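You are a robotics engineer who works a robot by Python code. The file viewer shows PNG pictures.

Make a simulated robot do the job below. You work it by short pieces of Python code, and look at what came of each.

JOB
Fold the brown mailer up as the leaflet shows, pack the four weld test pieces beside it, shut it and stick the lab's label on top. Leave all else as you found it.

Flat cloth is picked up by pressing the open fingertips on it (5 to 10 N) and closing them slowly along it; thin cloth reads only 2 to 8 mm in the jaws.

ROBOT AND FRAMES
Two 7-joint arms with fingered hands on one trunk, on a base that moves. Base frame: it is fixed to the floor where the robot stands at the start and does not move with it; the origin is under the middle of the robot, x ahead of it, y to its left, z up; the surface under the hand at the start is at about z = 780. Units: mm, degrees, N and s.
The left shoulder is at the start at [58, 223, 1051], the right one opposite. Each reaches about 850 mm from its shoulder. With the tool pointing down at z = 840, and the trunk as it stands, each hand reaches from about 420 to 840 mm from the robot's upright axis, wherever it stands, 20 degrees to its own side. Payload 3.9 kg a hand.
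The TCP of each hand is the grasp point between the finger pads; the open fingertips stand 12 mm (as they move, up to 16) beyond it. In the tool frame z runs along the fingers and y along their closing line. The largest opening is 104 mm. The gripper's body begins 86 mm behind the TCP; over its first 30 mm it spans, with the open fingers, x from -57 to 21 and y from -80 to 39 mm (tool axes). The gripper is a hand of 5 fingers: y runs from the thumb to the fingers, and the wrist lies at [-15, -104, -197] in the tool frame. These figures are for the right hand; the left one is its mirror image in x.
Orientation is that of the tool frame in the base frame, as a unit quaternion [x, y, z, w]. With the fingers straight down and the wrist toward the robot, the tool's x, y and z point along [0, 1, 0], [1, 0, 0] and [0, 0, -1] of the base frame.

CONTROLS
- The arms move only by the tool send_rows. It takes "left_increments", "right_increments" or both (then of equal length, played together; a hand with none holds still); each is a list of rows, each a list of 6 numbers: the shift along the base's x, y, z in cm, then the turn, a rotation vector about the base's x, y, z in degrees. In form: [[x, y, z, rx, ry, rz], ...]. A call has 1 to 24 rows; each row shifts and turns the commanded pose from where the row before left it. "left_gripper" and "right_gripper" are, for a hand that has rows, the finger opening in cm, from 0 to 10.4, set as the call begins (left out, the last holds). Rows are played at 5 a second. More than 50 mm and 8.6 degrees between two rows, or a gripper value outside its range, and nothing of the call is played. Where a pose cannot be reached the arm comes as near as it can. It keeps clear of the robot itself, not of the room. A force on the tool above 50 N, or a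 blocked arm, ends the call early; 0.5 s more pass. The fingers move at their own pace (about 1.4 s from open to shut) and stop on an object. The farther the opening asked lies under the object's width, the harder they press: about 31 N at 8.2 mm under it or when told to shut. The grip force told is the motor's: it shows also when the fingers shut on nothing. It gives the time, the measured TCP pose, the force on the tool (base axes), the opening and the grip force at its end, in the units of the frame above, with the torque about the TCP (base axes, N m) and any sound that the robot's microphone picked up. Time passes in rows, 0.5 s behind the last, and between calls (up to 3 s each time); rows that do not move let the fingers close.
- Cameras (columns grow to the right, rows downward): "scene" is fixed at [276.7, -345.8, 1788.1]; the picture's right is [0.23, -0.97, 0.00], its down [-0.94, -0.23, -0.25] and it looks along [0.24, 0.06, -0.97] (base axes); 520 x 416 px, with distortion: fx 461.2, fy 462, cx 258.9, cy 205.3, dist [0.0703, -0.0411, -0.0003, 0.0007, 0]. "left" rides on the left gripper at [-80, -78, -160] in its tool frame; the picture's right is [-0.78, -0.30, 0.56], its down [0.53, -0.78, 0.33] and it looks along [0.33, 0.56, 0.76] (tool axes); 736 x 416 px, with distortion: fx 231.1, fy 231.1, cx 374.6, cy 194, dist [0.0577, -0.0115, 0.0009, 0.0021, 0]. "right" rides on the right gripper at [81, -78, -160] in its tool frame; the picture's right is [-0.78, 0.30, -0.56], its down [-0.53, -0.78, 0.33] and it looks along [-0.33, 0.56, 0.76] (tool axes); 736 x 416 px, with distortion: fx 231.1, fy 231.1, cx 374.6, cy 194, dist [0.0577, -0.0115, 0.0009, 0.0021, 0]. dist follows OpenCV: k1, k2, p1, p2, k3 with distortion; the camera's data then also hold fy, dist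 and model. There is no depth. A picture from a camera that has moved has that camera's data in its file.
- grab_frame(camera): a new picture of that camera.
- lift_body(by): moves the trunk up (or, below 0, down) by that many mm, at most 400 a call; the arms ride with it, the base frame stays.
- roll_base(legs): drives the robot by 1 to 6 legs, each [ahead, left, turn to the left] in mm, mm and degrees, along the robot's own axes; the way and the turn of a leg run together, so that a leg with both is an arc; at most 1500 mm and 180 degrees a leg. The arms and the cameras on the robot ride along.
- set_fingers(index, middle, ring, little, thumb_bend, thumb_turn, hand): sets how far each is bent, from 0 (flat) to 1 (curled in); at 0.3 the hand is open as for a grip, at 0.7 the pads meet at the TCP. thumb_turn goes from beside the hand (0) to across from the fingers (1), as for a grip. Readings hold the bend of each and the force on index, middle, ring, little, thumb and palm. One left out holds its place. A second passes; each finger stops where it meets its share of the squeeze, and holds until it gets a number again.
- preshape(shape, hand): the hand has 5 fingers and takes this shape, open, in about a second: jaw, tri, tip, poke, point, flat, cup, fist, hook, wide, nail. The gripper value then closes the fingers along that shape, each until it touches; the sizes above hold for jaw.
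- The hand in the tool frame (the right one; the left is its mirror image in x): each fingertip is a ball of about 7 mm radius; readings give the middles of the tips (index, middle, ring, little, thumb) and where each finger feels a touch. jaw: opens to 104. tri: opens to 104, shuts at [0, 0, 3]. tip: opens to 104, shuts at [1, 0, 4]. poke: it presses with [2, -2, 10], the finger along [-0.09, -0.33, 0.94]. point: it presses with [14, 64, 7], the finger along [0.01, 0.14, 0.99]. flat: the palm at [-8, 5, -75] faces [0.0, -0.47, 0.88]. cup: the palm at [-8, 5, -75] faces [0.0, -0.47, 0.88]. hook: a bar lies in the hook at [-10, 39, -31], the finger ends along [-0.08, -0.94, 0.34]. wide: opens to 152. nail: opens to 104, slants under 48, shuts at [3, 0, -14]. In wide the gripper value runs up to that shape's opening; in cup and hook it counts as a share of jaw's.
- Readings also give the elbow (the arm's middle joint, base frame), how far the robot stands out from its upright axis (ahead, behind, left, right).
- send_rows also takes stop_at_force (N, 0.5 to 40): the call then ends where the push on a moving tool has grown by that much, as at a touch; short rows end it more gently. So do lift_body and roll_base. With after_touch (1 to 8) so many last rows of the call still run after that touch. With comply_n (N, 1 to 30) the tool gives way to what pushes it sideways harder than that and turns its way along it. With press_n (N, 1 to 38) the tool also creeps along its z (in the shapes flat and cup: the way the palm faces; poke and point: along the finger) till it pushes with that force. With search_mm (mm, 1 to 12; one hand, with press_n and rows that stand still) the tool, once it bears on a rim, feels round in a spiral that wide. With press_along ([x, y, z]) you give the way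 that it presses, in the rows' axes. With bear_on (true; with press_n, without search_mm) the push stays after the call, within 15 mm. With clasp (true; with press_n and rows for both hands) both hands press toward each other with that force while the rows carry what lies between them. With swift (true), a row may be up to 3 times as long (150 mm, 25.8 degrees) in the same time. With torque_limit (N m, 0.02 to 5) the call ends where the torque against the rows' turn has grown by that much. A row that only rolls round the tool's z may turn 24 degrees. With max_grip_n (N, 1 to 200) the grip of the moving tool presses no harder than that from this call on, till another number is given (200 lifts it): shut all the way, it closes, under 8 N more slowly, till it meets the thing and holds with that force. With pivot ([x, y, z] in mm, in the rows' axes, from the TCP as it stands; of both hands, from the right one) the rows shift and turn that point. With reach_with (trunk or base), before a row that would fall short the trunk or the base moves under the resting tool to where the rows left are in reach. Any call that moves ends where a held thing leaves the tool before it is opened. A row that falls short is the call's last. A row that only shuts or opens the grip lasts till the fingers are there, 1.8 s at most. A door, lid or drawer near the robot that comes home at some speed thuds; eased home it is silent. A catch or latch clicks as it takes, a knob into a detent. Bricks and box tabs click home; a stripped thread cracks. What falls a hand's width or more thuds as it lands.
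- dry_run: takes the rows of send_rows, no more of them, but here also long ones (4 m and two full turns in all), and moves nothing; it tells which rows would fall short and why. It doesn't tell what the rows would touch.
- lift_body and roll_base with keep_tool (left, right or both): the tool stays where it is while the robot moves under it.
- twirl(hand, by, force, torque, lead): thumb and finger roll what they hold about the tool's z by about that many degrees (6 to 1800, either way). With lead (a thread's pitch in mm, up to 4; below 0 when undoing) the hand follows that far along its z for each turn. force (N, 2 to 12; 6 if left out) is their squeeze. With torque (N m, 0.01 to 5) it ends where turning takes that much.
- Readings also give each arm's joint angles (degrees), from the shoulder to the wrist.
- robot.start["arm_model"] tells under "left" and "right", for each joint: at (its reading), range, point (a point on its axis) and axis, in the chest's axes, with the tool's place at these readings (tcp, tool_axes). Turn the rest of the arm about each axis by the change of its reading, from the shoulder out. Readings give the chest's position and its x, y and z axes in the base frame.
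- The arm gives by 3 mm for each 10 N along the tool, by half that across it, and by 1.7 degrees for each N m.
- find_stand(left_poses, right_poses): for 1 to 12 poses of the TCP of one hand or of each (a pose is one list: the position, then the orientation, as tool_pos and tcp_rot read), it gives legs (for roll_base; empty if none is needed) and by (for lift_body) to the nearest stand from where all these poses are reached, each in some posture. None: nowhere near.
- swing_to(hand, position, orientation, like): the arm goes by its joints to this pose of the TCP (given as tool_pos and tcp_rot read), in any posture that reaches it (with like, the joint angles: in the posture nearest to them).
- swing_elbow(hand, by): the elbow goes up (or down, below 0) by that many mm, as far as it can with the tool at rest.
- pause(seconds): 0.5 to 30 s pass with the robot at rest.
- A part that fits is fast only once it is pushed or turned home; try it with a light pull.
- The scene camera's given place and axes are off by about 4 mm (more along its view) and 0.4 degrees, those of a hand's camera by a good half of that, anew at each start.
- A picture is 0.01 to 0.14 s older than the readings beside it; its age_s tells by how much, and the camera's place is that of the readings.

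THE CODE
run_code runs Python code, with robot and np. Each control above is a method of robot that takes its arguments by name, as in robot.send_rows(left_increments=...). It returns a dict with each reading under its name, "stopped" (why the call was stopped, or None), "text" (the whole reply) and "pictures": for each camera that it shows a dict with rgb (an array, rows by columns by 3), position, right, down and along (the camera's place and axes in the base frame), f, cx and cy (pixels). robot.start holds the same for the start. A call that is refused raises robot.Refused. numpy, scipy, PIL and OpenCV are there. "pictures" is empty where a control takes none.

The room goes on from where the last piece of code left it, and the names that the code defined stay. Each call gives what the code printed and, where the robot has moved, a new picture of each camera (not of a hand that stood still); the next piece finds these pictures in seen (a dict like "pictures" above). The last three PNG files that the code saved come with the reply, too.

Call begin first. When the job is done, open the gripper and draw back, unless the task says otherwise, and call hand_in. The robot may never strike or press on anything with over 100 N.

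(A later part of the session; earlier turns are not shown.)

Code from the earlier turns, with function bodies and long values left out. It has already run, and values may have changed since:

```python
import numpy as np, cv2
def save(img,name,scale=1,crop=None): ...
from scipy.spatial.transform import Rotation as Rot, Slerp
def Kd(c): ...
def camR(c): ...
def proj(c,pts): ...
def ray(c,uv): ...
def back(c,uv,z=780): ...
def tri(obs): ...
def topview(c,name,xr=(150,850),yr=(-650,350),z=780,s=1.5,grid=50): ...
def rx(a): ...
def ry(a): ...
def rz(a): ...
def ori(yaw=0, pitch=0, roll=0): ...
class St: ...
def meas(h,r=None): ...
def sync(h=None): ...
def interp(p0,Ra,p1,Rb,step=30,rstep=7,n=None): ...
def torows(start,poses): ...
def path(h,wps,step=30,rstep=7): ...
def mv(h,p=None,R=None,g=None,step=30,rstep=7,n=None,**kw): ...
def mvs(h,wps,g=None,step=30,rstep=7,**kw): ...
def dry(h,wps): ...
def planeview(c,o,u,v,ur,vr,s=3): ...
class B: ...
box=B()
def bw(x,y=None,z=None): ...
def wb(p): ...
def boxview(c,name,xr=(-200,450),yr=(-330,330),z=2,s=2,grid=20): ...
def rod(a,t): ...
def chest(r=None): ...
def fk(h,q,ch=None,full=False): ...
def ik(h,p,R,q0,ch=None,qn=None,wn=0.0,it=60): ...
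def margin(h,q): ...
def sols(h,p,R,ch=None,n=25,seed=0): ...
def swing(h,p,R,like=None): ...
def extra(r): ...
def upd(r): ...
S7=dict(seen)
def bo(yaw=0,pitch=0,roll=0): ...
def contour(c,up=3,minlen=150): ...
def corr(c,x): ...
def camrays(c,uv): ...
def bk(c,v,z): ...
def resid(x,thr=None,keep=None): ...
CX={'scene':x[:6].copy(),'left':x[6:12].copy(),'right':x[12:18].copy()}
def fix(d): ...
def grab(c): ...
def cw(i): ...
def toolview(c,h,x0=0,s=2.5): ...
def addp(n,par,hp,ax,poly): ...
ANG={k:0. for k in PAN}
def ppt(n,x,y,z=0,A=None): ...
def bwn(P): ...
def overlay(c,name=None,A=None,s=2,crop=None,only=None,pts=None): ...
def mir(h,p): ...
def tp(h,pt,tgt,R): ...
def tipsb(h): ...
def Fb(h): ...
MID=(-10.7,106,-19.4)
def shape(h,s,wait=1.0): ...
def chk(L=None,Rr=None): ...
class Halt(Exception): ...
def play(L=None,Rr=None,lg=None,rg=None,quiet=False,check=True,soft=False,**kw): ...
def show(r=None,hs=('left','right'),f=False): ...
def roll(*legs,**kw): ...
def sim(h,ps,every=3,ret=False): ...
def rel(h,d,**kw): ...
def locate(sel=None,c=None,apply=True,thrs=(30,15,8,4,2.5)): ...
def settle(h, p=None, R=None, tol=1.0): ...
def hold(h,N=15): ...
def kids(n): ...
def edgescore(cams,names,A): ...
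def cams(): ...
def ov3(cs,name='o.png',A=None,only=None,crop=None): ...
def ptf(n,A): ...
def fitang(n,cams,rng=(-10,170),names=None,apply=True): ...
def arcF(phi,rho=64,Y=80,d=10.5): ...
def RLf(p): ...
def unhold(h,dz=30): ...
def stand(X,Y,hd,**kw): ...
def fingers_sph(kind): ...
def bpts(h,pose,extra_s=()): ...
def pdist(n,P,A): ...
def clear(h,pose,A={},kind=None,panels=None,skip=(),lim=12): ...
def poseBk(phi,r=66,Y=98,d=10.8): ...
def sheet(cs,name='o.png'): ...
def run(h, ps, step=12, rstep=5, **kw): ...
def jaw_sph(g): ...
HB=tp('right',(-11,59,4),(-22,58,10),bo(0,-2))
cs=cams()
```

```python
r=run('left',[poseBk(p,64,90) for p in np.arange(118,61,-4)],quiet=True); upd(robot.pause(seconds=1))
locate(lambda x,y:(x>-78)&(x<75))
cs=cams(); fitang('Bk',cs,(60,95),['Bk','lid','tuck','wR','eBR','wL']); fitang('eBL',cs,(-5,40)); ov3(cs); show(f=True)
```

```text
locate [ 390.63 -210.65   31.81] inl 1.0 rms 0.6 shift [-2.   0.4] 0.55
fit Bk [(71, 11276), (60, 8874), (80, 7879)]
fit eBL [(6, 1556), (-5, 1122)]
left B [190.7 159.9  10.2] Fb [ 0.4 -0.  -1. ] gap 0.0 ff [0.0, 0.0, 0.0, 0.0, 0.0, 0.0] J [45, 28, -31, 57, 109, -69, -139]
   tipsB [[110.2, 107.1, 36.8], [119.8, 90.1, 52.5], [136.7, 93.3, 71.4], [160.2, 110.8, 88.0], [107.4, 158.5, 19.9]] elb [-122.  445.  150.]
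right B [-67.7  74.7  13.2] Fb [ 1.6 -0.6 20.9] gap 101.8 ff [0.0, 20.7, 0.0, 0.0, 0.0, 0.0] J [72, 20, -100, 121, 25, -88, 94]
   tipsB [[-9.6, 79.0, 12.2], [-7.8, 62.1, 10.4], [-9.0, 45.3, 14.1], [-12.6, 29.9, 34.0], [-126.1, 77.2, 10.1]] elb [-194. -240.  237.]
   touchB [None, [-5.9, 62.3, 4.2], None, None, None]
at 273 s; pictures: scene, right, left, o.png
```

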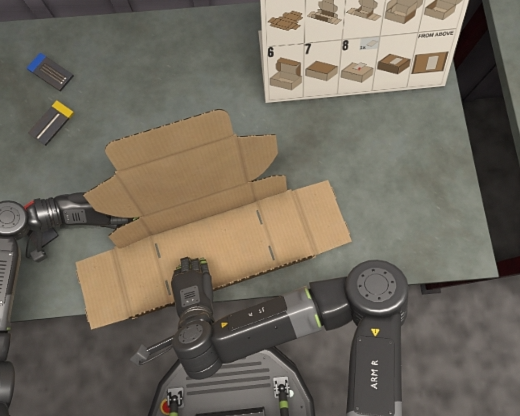

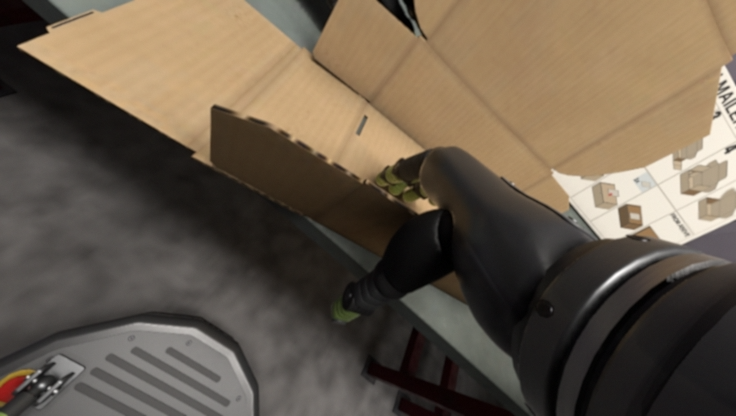

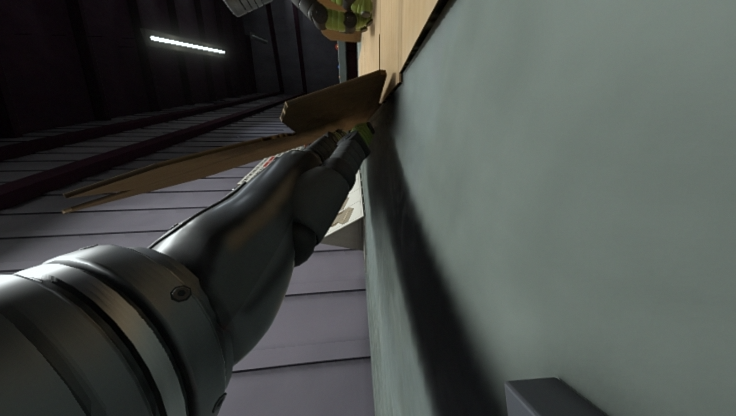

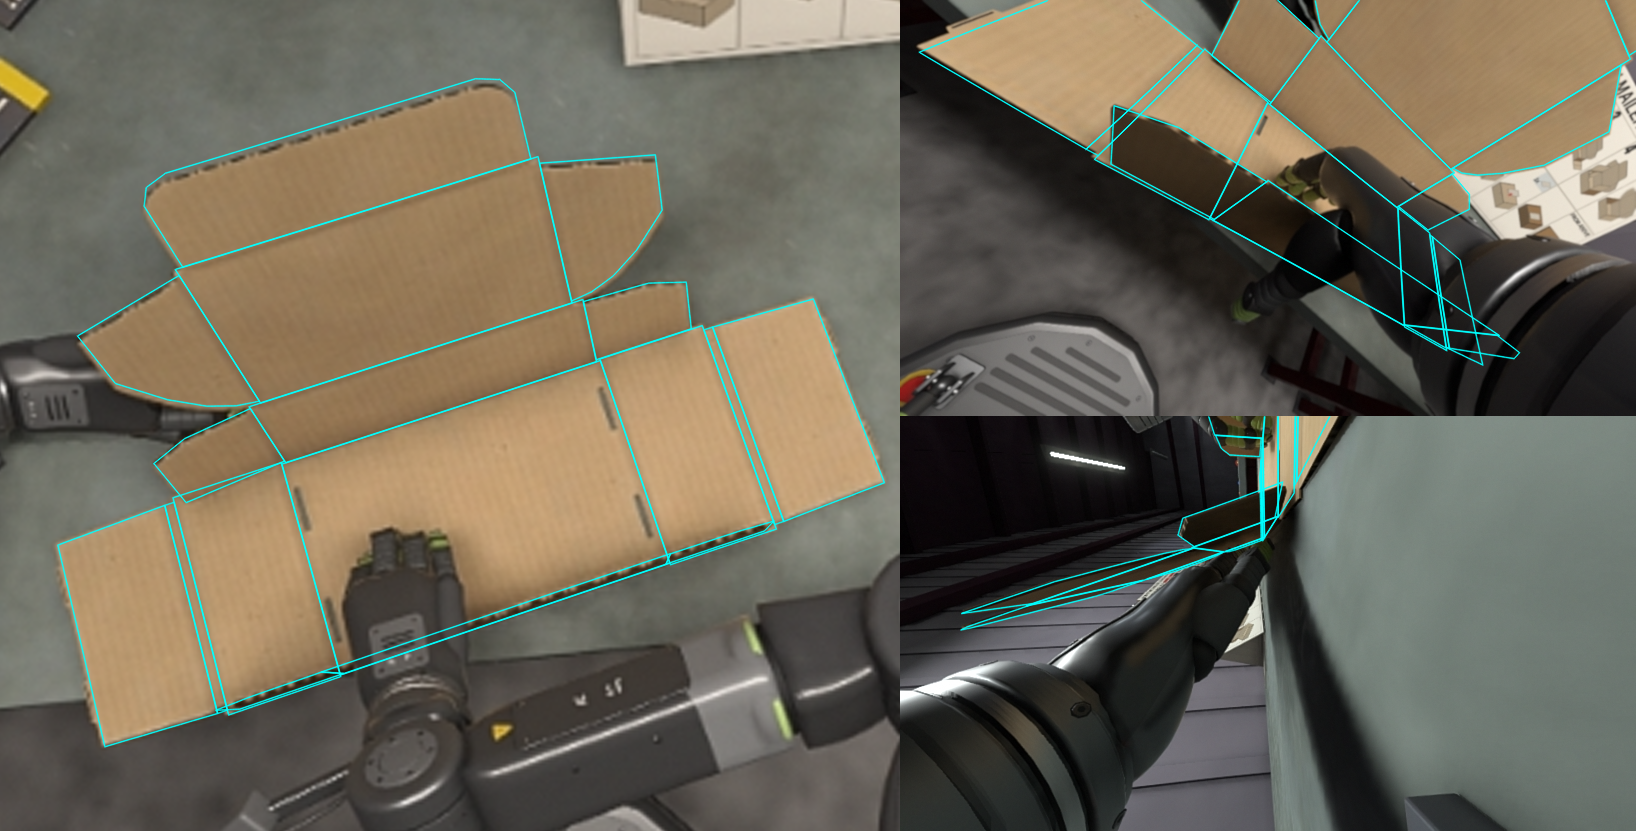

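```python
sc7=corr(S7['scene'],CX['scene'])
save(sc7['rgb'],'p.png',6,(0,40,90,260))
PIECE={'red':back(sc7,[(15,213),(33,201),(58,235),(39,249)],788)}
print(np.round(wb(PIECE['red'])))
Re=rz(box.th)@ry(-72)@ori(-90-24,32+6)
def PE(r,Y,d): return tp('left',MID,ppt('Bk',79.3+r,Y,-d),Re)
def PEar(a,rho=60,r=56,d=8): return tp('left',MID,ppt('eBL',79.3+r,120+rho,d,{'eBL':a}),Re)
wps=[PE(62,95,24),PE(60,214,24),PE(58,214,-20),PEar(14),PEar(0),PEar(-15),PEar(-32)]
for w,a in zip(wps,(6,6,6,6,0,-15,-32)):
    P_,r_,nm=bpts('left',w); print(np.round(P_[nm.index('cam')]),clear('left',w,{'eBL':a},'flat',['Bk','eBL','lid','wL','oL','iL'],lim=6))
```

```text
[[220. 389.   8.]
 [234. 346.   8.]
 [142. 311.   8.]
 [125. 356.   8.]]
[124. 358.  65.] {}
[123. 477.  63.] {}
[ 81. 477.  76.] {}
[ 78. 440.  74.] {'idx-eBL': 6}
[ 92. 443.  70.] {'idx-eBL': 1, 'mid-eBL': 0, 'ring-eBL': 4}
[106. 443.  65.] {'idx-eBL': 5, 'mid-eBL': 0, 'ring-eBL': 4}
[123. 438.  59.] {'th-table': 13, 'mid-eBL': 0, 'ring-eBL': 4}
at 273 s; pictures: p.png
```

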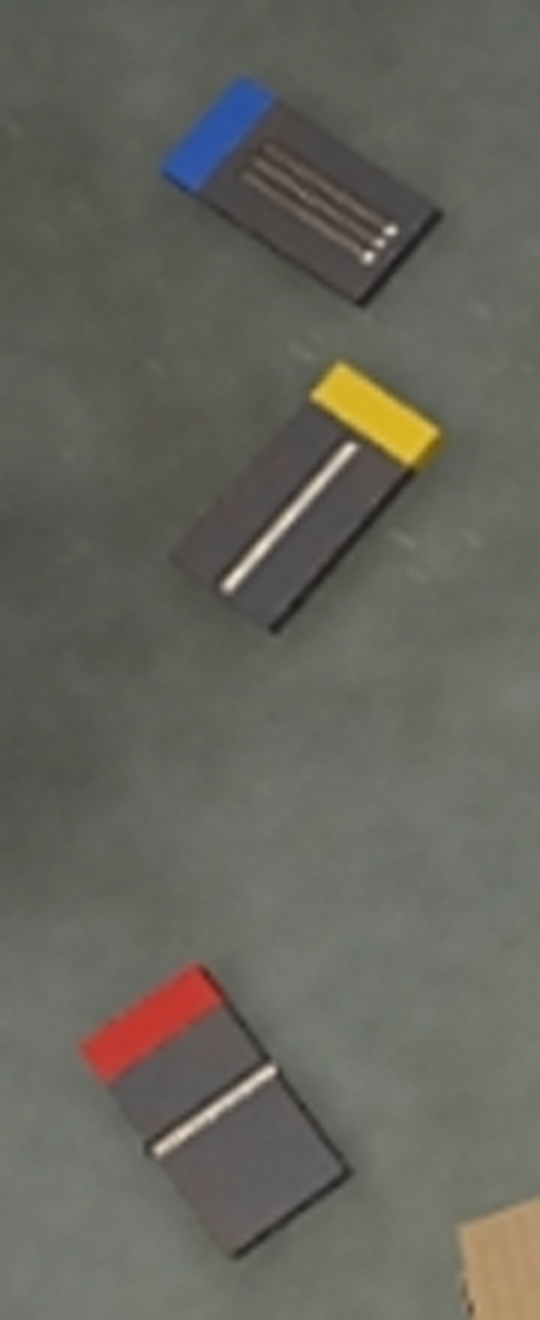

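```python
run('left',wps[:4],step=15,quiet=True); settle('left')
run('left',wps[4:]+[PEar(-34)],step=4); upd(robot.pause(seconds=1)); show(hs=('left',))
cs=cams(); fitang('eBL',cs,(-45,0))
run('left',[PEar(0),PEar(14),PE(58,214,-20)],step=8,quiet=True)
cs=cams(); fitang('Bk',cs,(60,85),['Bk','lid','tuck','wR','eBR','wL']); fitang('eBL',cs,(-25,20)); ov3(cs)
```

```text
left B [206.8 242.2  42. ] Fb [-1.  -0.2  0.8] gap 96.1 ff [1.6, 0.0, 0.1, 0.0, 0.0, 0.0] J [41, 38, -26, 67, 105, -69, -152]
   touchB [[126.9, 190.7, 28.7], None, None, None, None]
left B [206.9 242.4  42.1] Fb [-0.3 -0.5  1. ] gap 0.2 ff [0.9, 0.0, 0.1, 0.0, 0.0, 0.0] J [41, 38, -26, 67, 105, -69, -152]
   touchB [[130.0, 191.3, 26.0], None, None, None, None]
fit eBL [(-11, 1415), (-14, 1386), (-1, 1200)]
fit Bk [(85, 7199), (76, 6337), (70, 5028)]
fit eBL [(-9, 992), (-16, 939), (10, 893)]
at 286 s; pictures: scene, left, o.png
```

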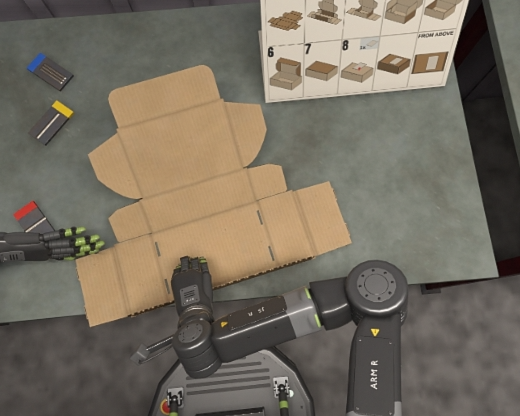

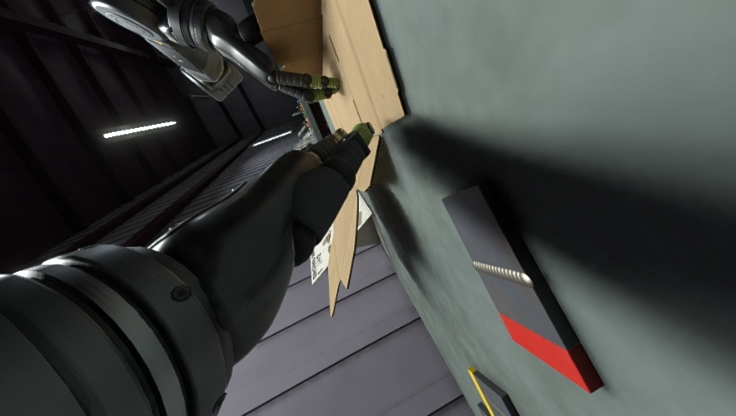

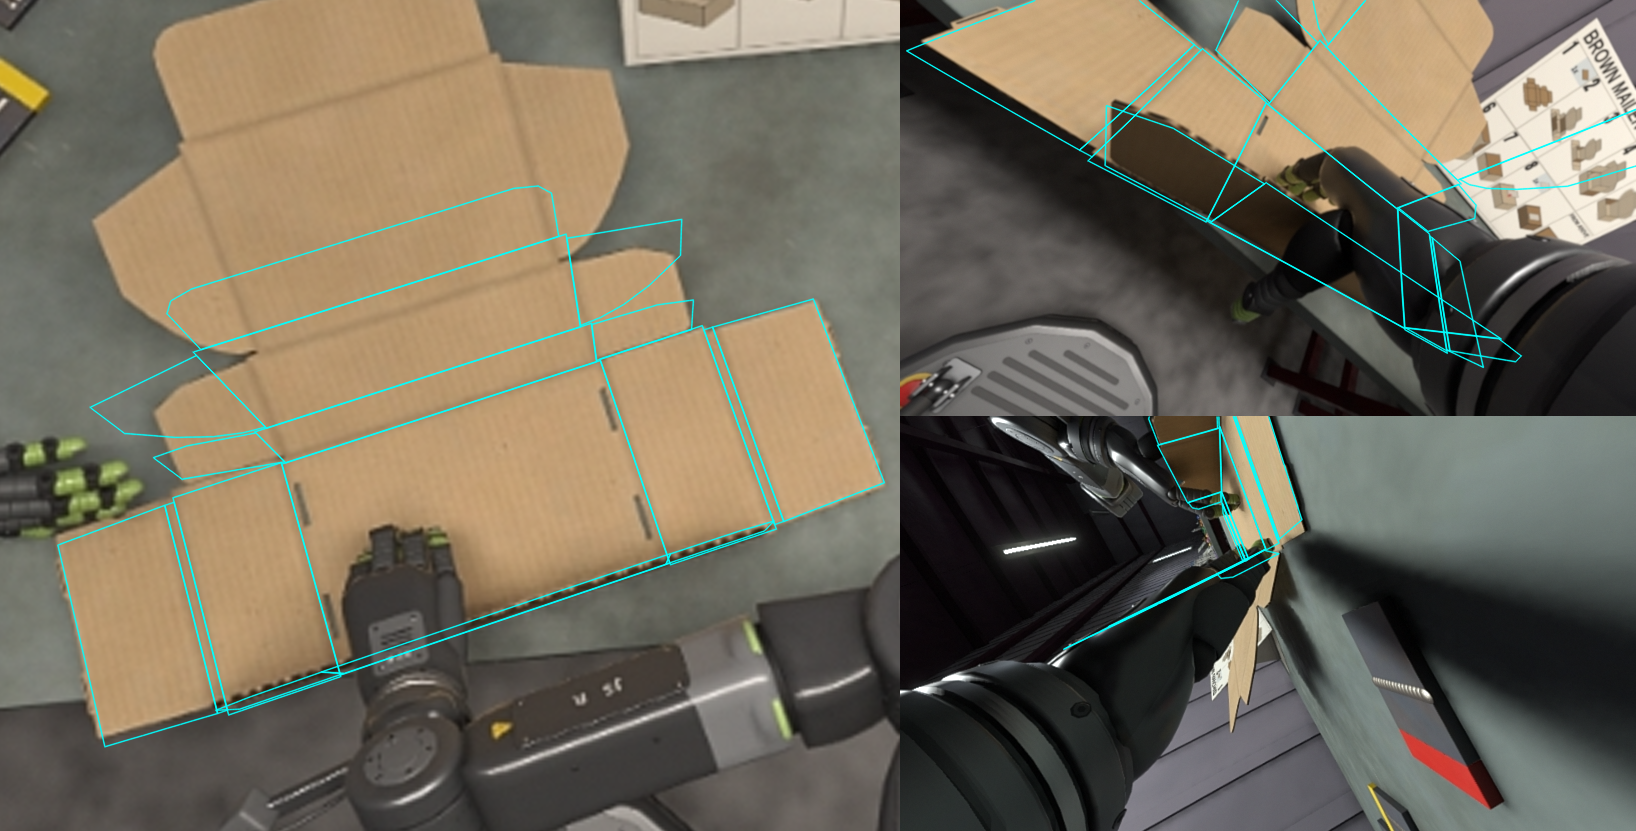

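```python
locate(lambda x,y:(x>-78)&(x<75)); ANG['eBL']=0
cs=cams(); fitang('Bk',cs,(15,60),['Bk','lid','tuck','wR','eBR','wL']); fitang('lid',cs,(-15,15),['lid','tuck','wR','wL']); fitang('eBL',cs,(-25,20)); fitang('F',cs,(75,100),['F','eFL']); ov3(cs); show(f=True)
save(overlay(cs[1],None,s=4,only=['eBL','Bk']),'r.png',1,(1000,0,2000,600))
```

```text
locate [ 391.99 -209.82   30.9 ] inl 1.0 rms 0.46 shift [ 1.6 -0. ] -0.91
fit Bk [(33, 11615), (36, 11114), (29, 10637)]
fit lid [(-1, 9106), (5, 8164), (-8, 7232)]
fit eBL [(-2, 2092), (10, 1499), (14, 1437)]
fit F [(89, 5065), (84, 4424)]
left B [156.3 285.2  57.7] Fb [ 0.  -0.6  0. ] gap 0.2 ff [0.0, 0.1, 0.0, 0.1, 0.0, 0.1] J [32, 47, -22, 80, 109, -68, -149]
   tipsB [[69.9, 233.4, 49.3], [74.6, 214.3, 64.3], [83.7, 214.8, 87.1], [100.3, 228.7, 112.5], [74.8, 287.4, 38.0]] elb [-193.  549.  165.]
right B [-70.5  73.1  12.8] Fb [ 4.9 -0.8 22.6] gap 101.7 ff [0.1, 22.2, 0.1, 0.0, 0.1, 0.0] J [72, 20, -100, 120, 25, -88, 94]
   tipsB [[-12.3, 78.3, 12.2], [-11.6, 61.5, 10.7], [-11.3, 44.5, 14.1], [-14.8, 29.2, 34.0], [-128.9, 74.7, 9.3]] elb [-192. -244.  240.]
   touchB [None, [-8.3, 62.0, 3.3], None, None, None]
at 286 s; pictures: o.png, r.png
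```

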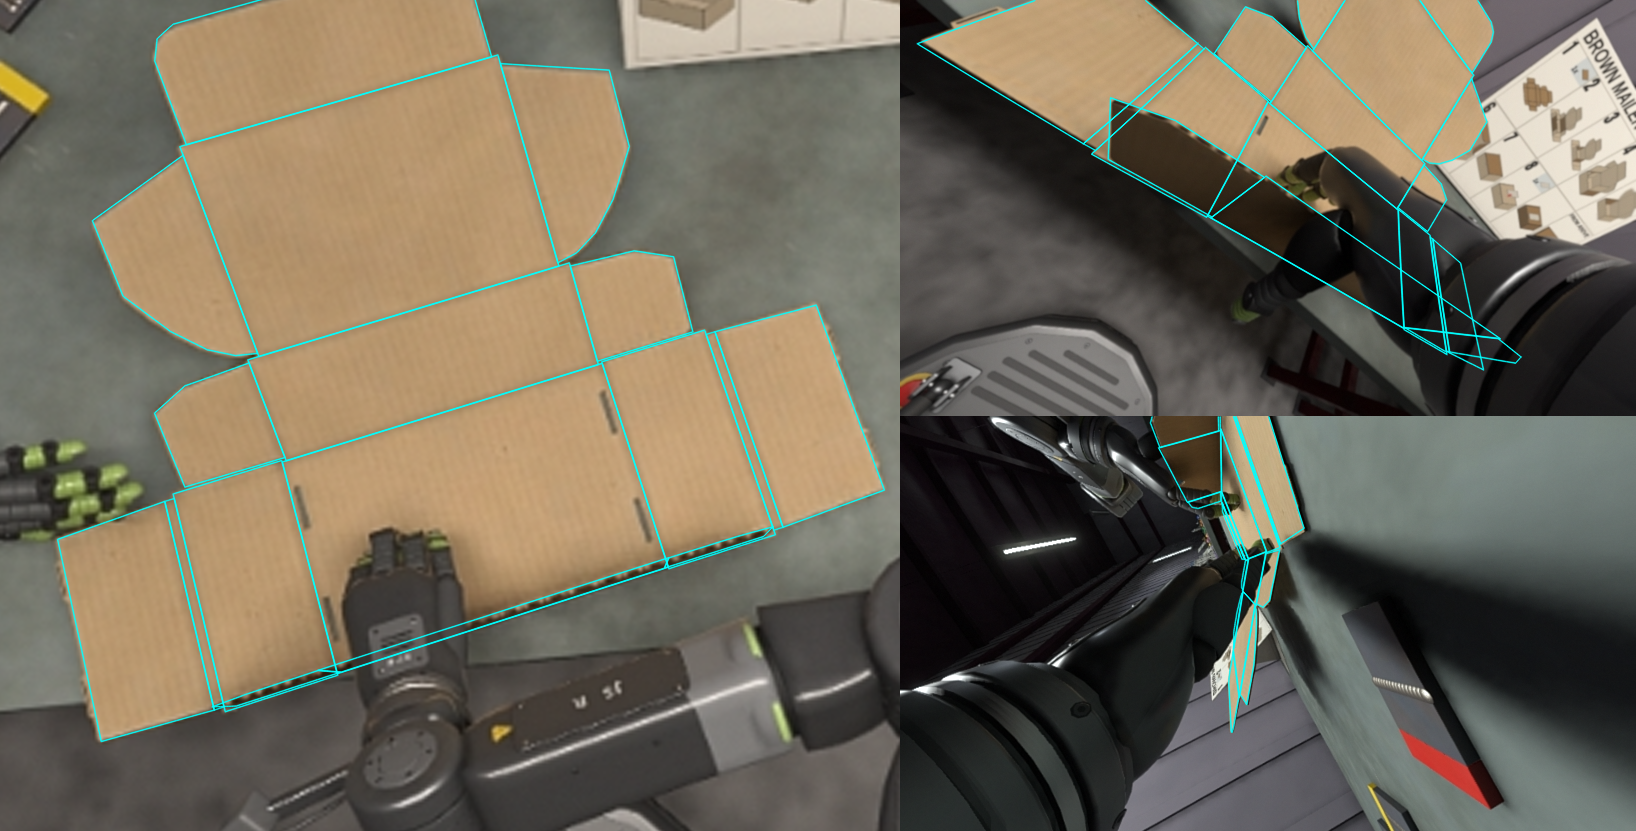

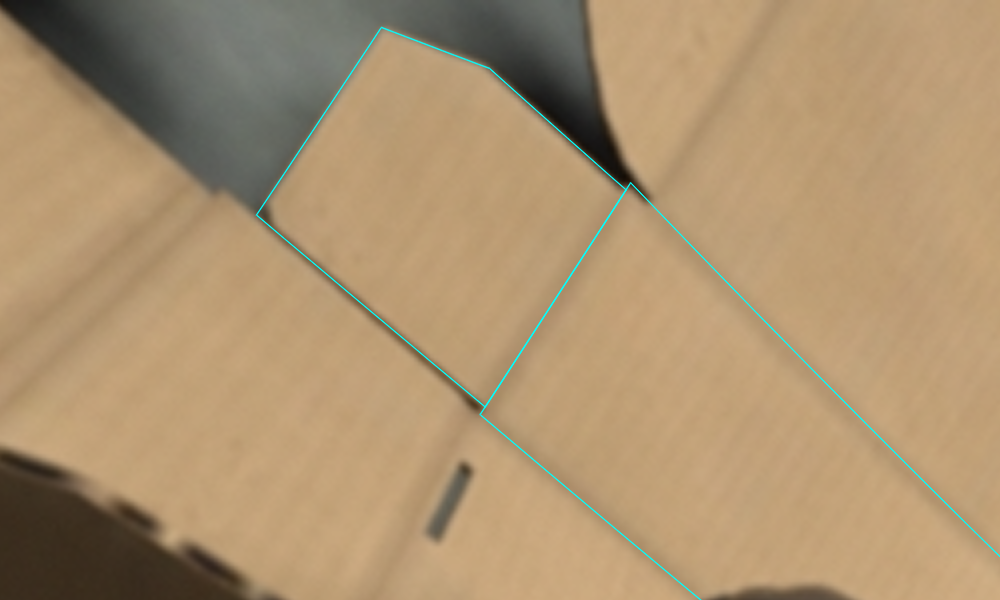

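```python
ANG['lid']=0;ANG['eBL']=0
def poseBk2(phi,Y=86,d=10.8):
    r=np.interp(phi,[30,55,80],[104,90,64]); de=np.interp(phi,[25,35,50,80,130],[-4,0,7,13,15]); ga=np.interp(phi,[25,50,80],[0,10,21])
    ro=np.interp(phi,[25,60,100,130],[22,54,90,103])
    return tp('left',MID,ppt('Bk',79.3+r,Y,-d,{'Bk':phi}),rz(box.th)@ry(-ro)@ori(-90-ga,32+de))
for p in list(range(27,60,6))+[70,90,110,120,130]:
    P_,r_,nm=bpts('left',poseBk2(p)); print(p,np.round(P_[0]),np.round(P_[nm.index('cam')]),clear('left',poseBk2(p),{'Bk':p},'flat',['Bk','eBL','lid','wL','oL','iL'],lim=4))
w0=poseBk2(27,215); 
sim('left',path('left',[w0,poseBk2(27)]+[poseBk2(p) for p in range(35,131,10)]),3);
```

```text
27 [162. 355.  93.] [ 75. 329.  40.] {'th-table': 12, 'idx-Bk': -3, 'idx-eBL': -2, 'th-eBL': -4, 'idx-lid': -4, 'mid-lid': -1, 'ring-lid': 0, 'kn-wL': 2, 'idx-wL': -4, 'mid-wL': -6, 'ring-wL': -5, 'lit-wL': 0}
33 [167. 357.  97.] [ 83. 334.  36.] {'cam-table': 12, 'idx-Bk': -3, 'idx-eBL': -1, 'th-eBL': -2, 'idx-lid': -3, 'mid-lid': 0, 'ring-lid': 2, 'kn-wL': 1, 'idx-wL': -3, 'mid-wL': -3, 'ring-wL': -1}
39 [171. 358.  99.] [ 92. 339.  32.] {'cam-table': 8, 'idx-Bk': -2, 'idx-eBL': -1, 'th-eBL': 0, 'idx-lid': -1, 'mid-lid': 0, 'ring-lid': 3, 'kn-wL': 1, 'idx-wL': -1, 'mid-wL': 0, 'ring-wL': 3}
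45 [176. 357. 103.] [103. 342.  29.] {'cam-table': 5, 'idx-Bk': 0, 'idx-eBL': 0, 'th-eBL': 3, 'idx-lid': 1, 'mid-lid': 0, 'kn-wL': 3, 'idx-wL': 2, 'mid-wL': 2}
51 [180. 356. 110.] [112. 345.  29.] {'cam-table': 5, 'idx-Bk': 0, 'idx-eBL': 1, 'idx-lid': 3, 'mid-lid': 0, 'mid-wL': 3}
57 [177. 354. 120.] [117. 346.  33.] {'cam-table': 9, 'idx-Bk': 0, 'mid-Bk': 3, 'idx-eBL': 2, 'mid-lid': 0}
70 [166. 347. 140.] [123. 348.  43.] {'idx-Bk': 0, 'mid-Bk': 0, 'idx-eBL': 3, 'mid-lid': 3}
90 [131. 340. 164.] [119. 348.  59.] {'idx-Bk': 0, 'mid-Bk': 0, 'idx-eBL': 3}
110 [ 88. 340. 171.] [101. 348.  66.] {'idx-Bk': -1, 'mid-Bk': 0, 'idx-eBL': 2}
120 [ 71. 340. 169.] [ 91. 347.  66.] {'idx-Bk': -3, 'mid-Bk': 0, 'idx-eBL': 2}
130 [ 55. 339. 165.] [ 83. 347.  64.] {'idx-Bk': -4, 'mid-Bk': 0, 'idx-eBL': 1, 'th-eBL': 1}
  l 0 [  33   46  -23   77  110  -68 -145] err 0.0 0.0 elb [-188.  546.  162.] wr [104. 467. 168.]
  l 3 [  38   42  -25   65  112  -70 -134] err 0.0 0.0 elb [-169.  523.  159.] wr [130. 474. 139.]
  l 6 [  44   37  -28   48  114  -74 -124] err 0.0 0.0 elb [-143.  494.  162.] wr [154. 482. 105.]
  l 9 [  46   32  -30   47  112  -69 -118] err 0.0 0.0 elb [-132.  466.  156.] wr [162. 433.  94.]
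  l 12 [  46   26  -33   50  109  -62 -112] err 0.0 0.0 elb [-126.  433.  147.] wr [162. 356.  94.]
  l 15 [  48   25  -31   47  111  -67 -127] err 0.0 0.0 elb [-119.  425.  152.] wr [172. 358. 101.]
  l 18 [  50   24  -30   48  111  -72 -140] err 0.0 0.0 elb [-114.  423.  157.] wr [179. 355. 117.]
  l 21 [  47   27  -31   57  108  -70 -147] err 0.0 0.0 elb [-123.  439.  153.] wr [166. 347. 140.]
  l 24 [  44   30  -31   68  104  -66 -152] err 0.0 0.0 elb [-136.  458.  147.] wr [143. 341. 160.]
  l 27 [  37   34  -28   84  101  -58 -158] err 0.0 0.0 elb [-166.  485.  133.] wr [ 97. 340. 171.]
  l 29 [  31   36  -27   92   99  -53 -163] err 0.0 0.0 elb [-190.  501.  124.] wr [ 63. 340. 168.]
at 286 s; pictures: none, as the robot has not moved
```

```python
def poseBk2(phi,Y=86,d=10.8):
    r=np.interp(phi,[30,55,80],[104,90,64]); de=np.interp(phi,[25,35,50,80,130],[-4,-2,3,13,15]); ga=np.interp(phi,[25,35,50,80],[2,7,17,22])
    ro=np.interp(phi,[25,60,100,130],[20,51,90,103])
    return tp('left',MID,ppt('Bk',79.3+r,Y,-d,{'Bk':phi}),rz(box.th)@ry(-ro)@ori(-90-ga,32+de))
for p in list(range(27,70,6)):
    P_,r_,nm=bpts('left',poseBk2(p)); print(p,np.round(P_[0]),np.round(P_[nm.index('cam')]),clear('left',poseBk2(p),{'Bk':p},'flat',['eBL','wL'],lim=1))
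run('left',[poseBk2(60,225),poseBk2(40,225),poseBk2(26,215)],step=20,quiet=True); settle('left')
run('left',[poseBk2(26)],step=10,stop_at_force=3)
r=run('left',[poseBk2(p) for p in np.arange(30,75,3)]); show(hs=('left',),f=True)
r=run('left',[poseBk2(p) for p in np.arange(78,109,3)]); show(f=True)
locate(lambda x,y:(x>-78)&(x<75))
cs=cams(); ANG['Bk']=105; fitang('Bk',cs[1:],(95,115),['Bk','lid','tuck','wR','eBR','wL']); fitang('eBL',cs[1:],(-10,25)); ov3(cs)
```

```text
27 [173. 355. 100.] [ 83. 332.  49.] {'idx-eBL': 0, 'th-eBL': -6, 'kn-wL': -1, 'idx-wL': -6, 'mid-wL': -6, 'ring-wL': -5}
33 [177. 354. 109.] [ 91. 337.  51.] {'idx-eBL': 1, 'th-eBL': -5, 'kn-wL': -3, 'idx-wL': -6, 'mid-wL': -4, 'ring-wL': -2}
39 [182. 353. 119.] [101. 342.  53.] {'idx-eBL': 0, 'th-eBL': -4, 'kn-wL': -6, 'idx-wL': -4, 'mid-wL': -2}
45 [189. 350. 131.] [112. 346.  58.] {'idx-eBL': -1, 'th-eBL': -2, 'kn-wL': -6, 'idx-wL': -2, 'mid-wL': 1}
51 [192. 347. 143.] [122. 349.  64.] {'idx-eBL': -1, 'th-eBL': 0, 'kn-wL': -2, 'idx-wL': 0}
57 [186. 346. 147.] [122. 349.  62.] {'idx-eBL': 0}
63 [178. 344. 149.] [123. 349.  60.] {'idx-eBL': 1}
69 [171. 343. 152.] [124. 349.  58.] {}
left B [194.6 170.  -27.1] Fb [ 0.3  0.4 -0.5] gap 0.2 ff [0.1, 0.0, 0.1, 0.0, 0.0, 0.0] J [48, 26, -34, 49, 107, -65, -109]
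left B [193.9 150.7  40.9] Fb [ 1.9 -0.1  0.1] gap 0.2 ff [0.9, 0.7, 0.1, 0.1, 0.1, 0.0] J [48, 28, -32, 60, 106, -70, -144]
   touchB [[98.0, 107.4, 51.8], [104.1, 88.3, 69.0], None, None, None]
left B [193.9 150.7  40.9] Fb [ 1.9 -0.1  0.1] gap 0.2 ff [0.9, 0.7, 0.1, 0.1, 0.1, 0.0] J [48, 28, -32, 60, 106, -70, -144]
   tipsB [[105.6, 103.2, 52.3], [112.2, 85.1, 68.5], [125.5, 86.8, 89.0], [147.2, 101.5, 109.7], [110.3, 156.0, 36.7]] elb [-120.  443.  158.]
   touchB [[98.0, 107.4, 51.8], [104.1, 88.3, 69.0], None, None, None]
left B [160.3 143.6  84.7] Fb [1.5 0.2 0.2] gap 0.2 ff [0.0, 0.6, 1.8, 0.0, 0.0, 0.0] J [36, 35, -28, 86, 100, -57, -157]
   touchB [None, [70.6, 87.8, 64.0], [65.8, 88.4, 88.8], None, None]
left B [160.3 143.6  84.7] Fb [1.5 0.2 0.2] gap 0.2 ff [0.0, 0.6, 1.8, 0.0, 0.0, 0.0] J [36, 35, -28, 86, 100, -57, -157]
   tipsB [[79.9, 100.8, 51.2], [77.3, 83.7, 66.2], [72.7, 84.7, 91.6], [81.5, 99.4, 120.3], [89.9, 154.4, 40.4]] elb [-170.  490.  137.]
   touchB [None, [70.6, 87.8, 64.0], [65.8, 88.4, 88.8], None, None]
right B [-71.2  72.8  13. ] Fb [ 1.6 -0.1 21.4] gap 101.7 ff [0.0, 22.2, 0.1, 0.1, 0.1, 0.1] J [72, 20, -100, 121, 25, -88, 94]
   tipsB [[-13.1, 78.2, 12.2], [-12.4, 61.4, 10.7], [-11.9, 44.4, 14.0], [-15.3, 29.0, 33.9], [-129.6, 74.3, 9.7]] elb [-192. -241.  240.]
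   touchB [None, [-9.4, 62.2, 3.4], None, None, None]
locate [ 391.14 -210.27   30.98] inl 1.0 rms 0.47 shift [-1.  0.] 0.08
fit Bk [(102, 4059), (110, 3373), (115, 3368)]
fit eBL [(-1, 922), (21, 495), (25, 461)]
at 302 s; pictures: scene, left, o.png
```

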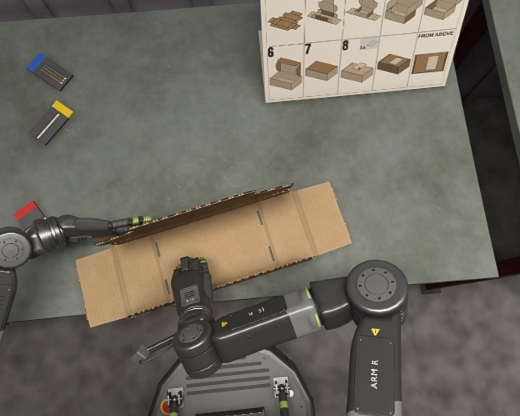

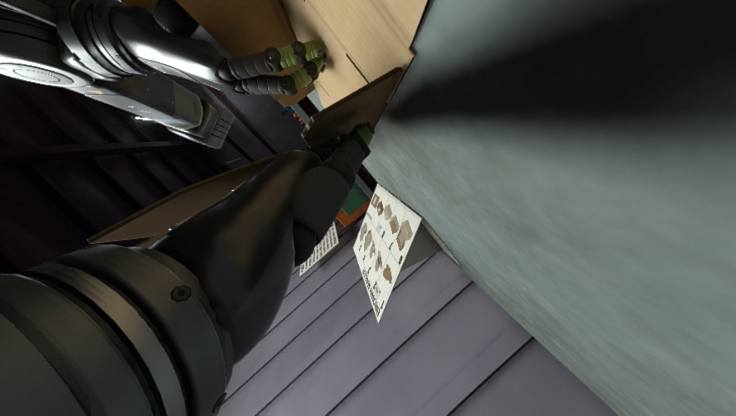

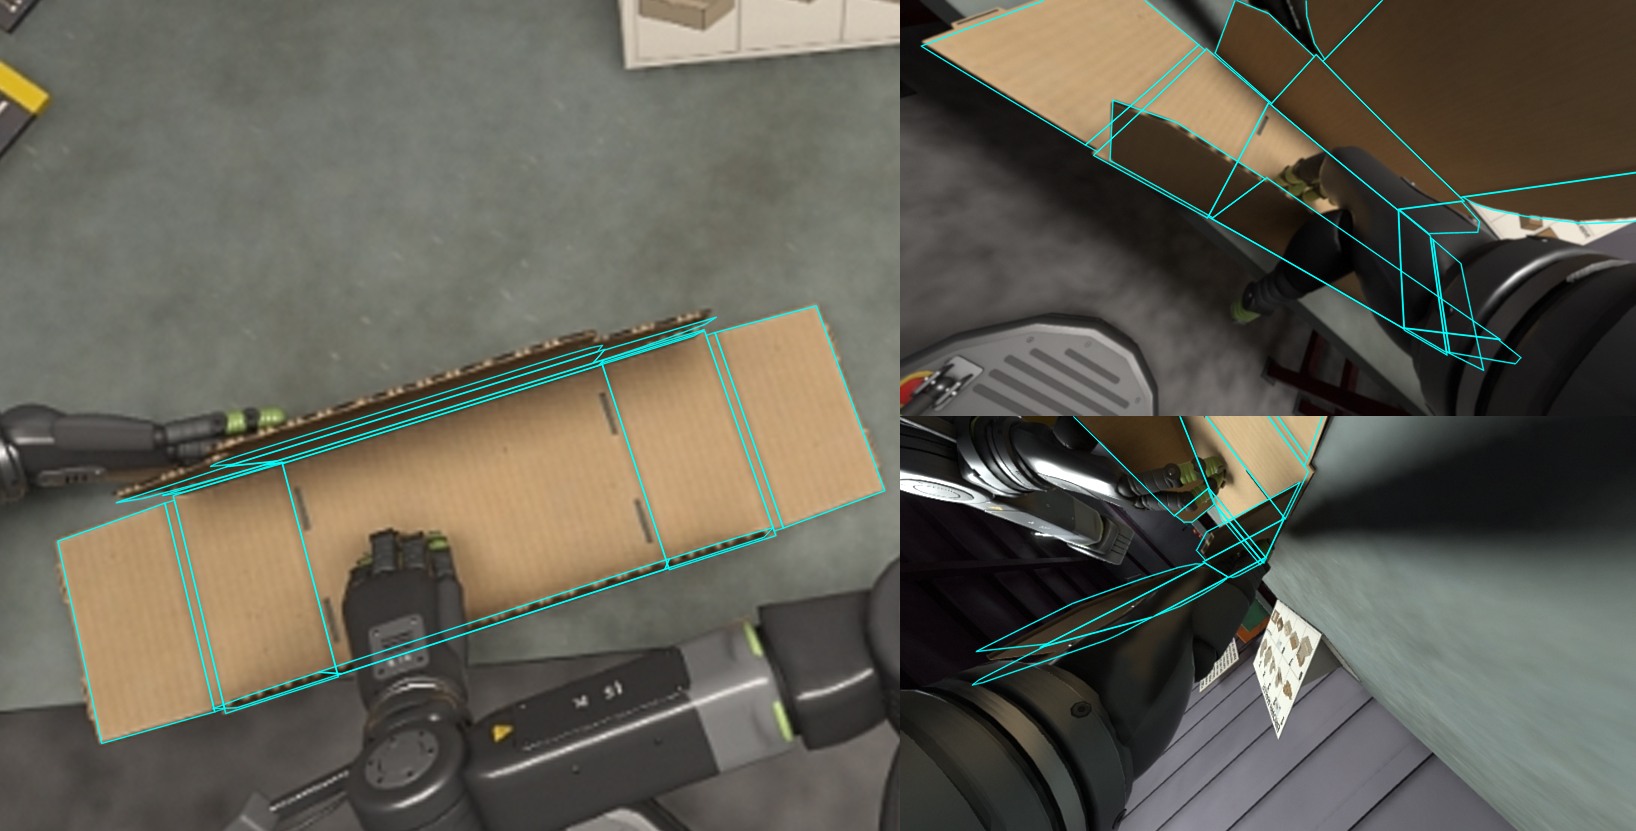

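```python
ANG['eBL']=0
BK=['Bk','lid','tuck','wR','eBR','wL']
for a0,a1 in ((111,123),(126,130)):
    r=run('left',[poseBk2(p) for p in np.arange(a0,a1+0.1,2)],step=5); upd(robot.pause(seconds=0.5)); show()
    locate(lambda x,y:(x>-78)&(x<60)); cs=cams(); fitang('Bk',cs,(108,135),BK)
    if np.linalg.norm(Fb('left'))>7.5: break
ov3(cs)
```

```text
left B [142.  144.   91.7] Fb [3.4 1.1 1.9] gap 0.2 ff [0.1, 2.7, 0.0, 0.1, 0.0, 0.0] J [31, 37, -27, 92, 98, -53, -161]
   touchB [None, [46.3, 88.6, 59.7], None, None, None]
left B [141.4 143.8  91.4] Fb [2.1 0.5 1.1] gap 0.2 ff [0.0, 2.3, 0.0, 0.0, 0.0, 0.0] J [31, 37, -27, 92, 98, -54, -161]
   touchB [None, [48.9, 86.1, 60.1], None, None, None]
right B [-70.5  72.9  13. ] Fb [ 3.1  0.  21.9] gap 101.7 ff [0.0, 22.1, 0.0, 0.0, 0.0, 0.0] J [72, 20, -100, 121, 25, -88, 94]
   touchB [None, [-8.4, 62.2, 3.4], None, None, None]
locate [ 390.59 -210.68   31.02] inl 1.0 rms 0.66 shift [-0.7 -0.1] 0.04
fit Bk [(120, 8823), (135, 7877), (129, 7276)]
left B [131.3 144.   90.7] Fb [ 3.  -0.6  1.7] gap 0.2 ff [0.0, 3.5, 0.0, 0.1, 0.1, 0.0] J [29, 38, -26, 95, 97, -51, -162]
   touchB [None, [40.0, 88.9, 54.0], None, None, None]
left B [131.7 143.7  90.4] Fb [ 3.  -0.4  1.2] gap 0.2 ff [0.0, 3.3, 0.1, 0.0, 0.1, 0.1] J [29, 37, -26, 95, 97, -51, -162]
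   touchB [None, [38.4, 89.5, 53.0], None, None, None]
right B [-69.8  73.   13. ] Fb [ 1.7 -0.5 22.7] gap 101.7 ff [0.1, 22.1, 0.0, 0.0, 0.0, 0.0] J [72, 20, -100, 121, 25, -88, 94]
   touchB [None, [-7.1, 62.3, 3.5], None, None, None]
locate [ 390.79 -210.53   31.01] inl 1.0 rms 0.53 shift [0.3 0. ] -0.01
fit Bk [(131, 8808), (108, 6950), (111, 6870)]
at 306 s; pictures: scene, left, o.png
```

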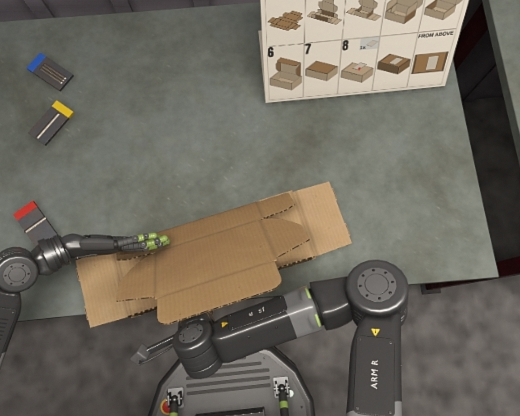

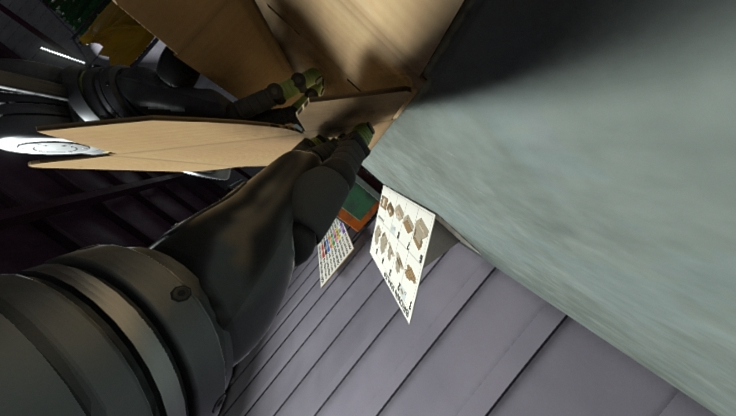

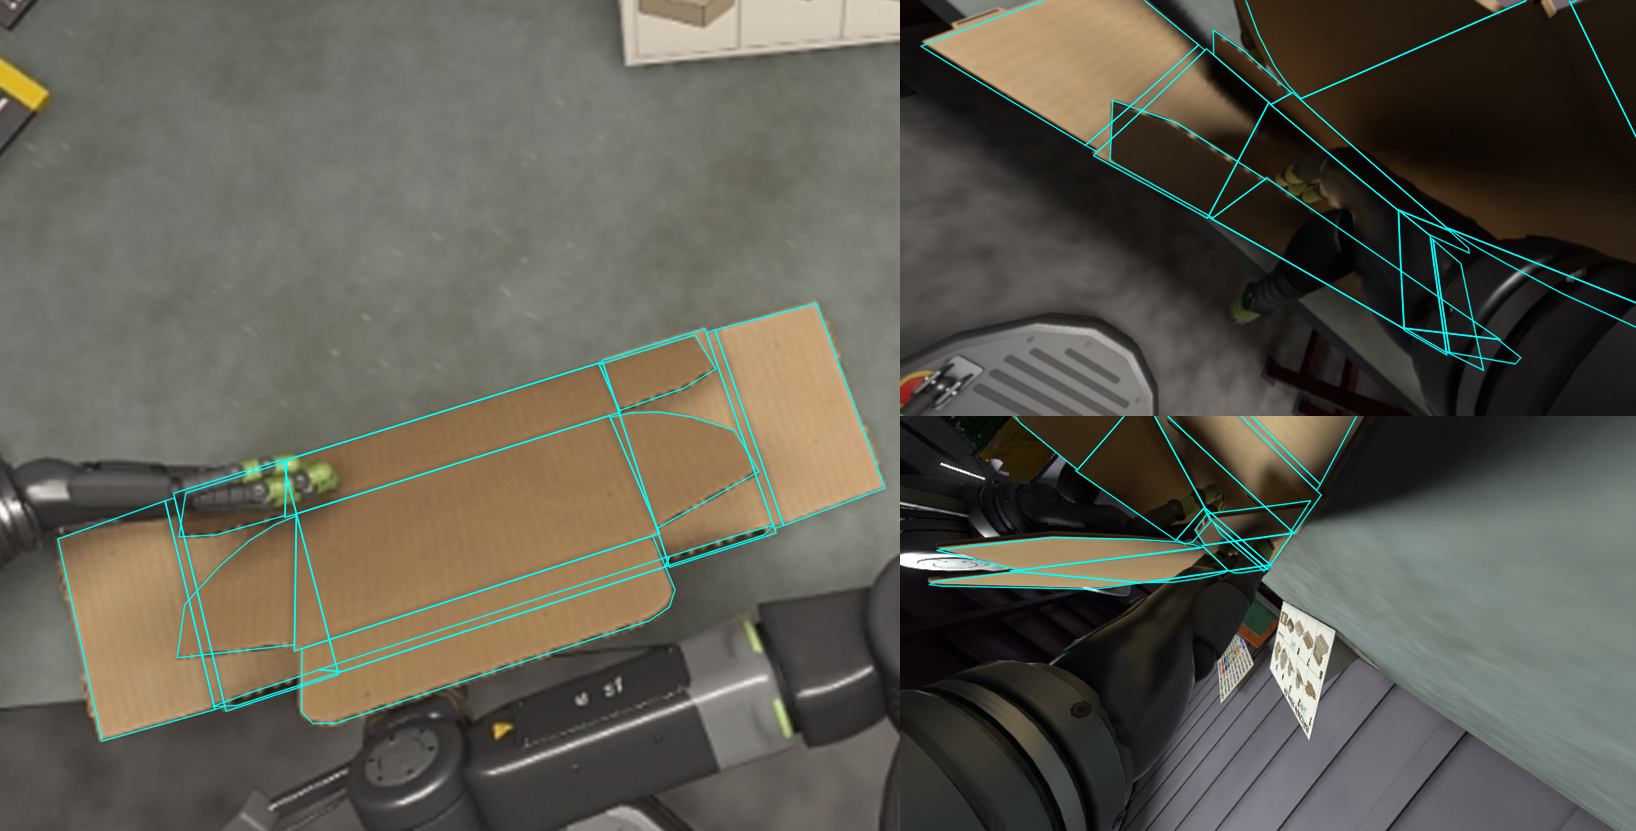

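```python
r=run('left',[poseBk2(p) for p in np.arange(127,74,-3)],step=5,quiet=True); upd(robot.pause(seconds=3))
locate(lambda x,y:(x>-78)&(x<60)); cs=cams(); fitang('Bk',cs,(75,100),BK); fitang('lid',cs,(-10,15),['lid','tuck','wR','wL']); fitang('eBL',cs[1:],(-10,25)); ov3(cs)
```

```text
locate [ 390.86 -210.33   31.01] inl 1.0 rms 0.46 shift [0.2 0.1] 0.01
fit Bk [(93, 8628), (89, 8364), (81, 6544)]
fit lid [(-6, 5376), (0, 5186), (12, 3822)]
fit eBL [(-1, 831), (2, 798), (15, 559)]
at 315 s; pictures: scene, left, o.png
```

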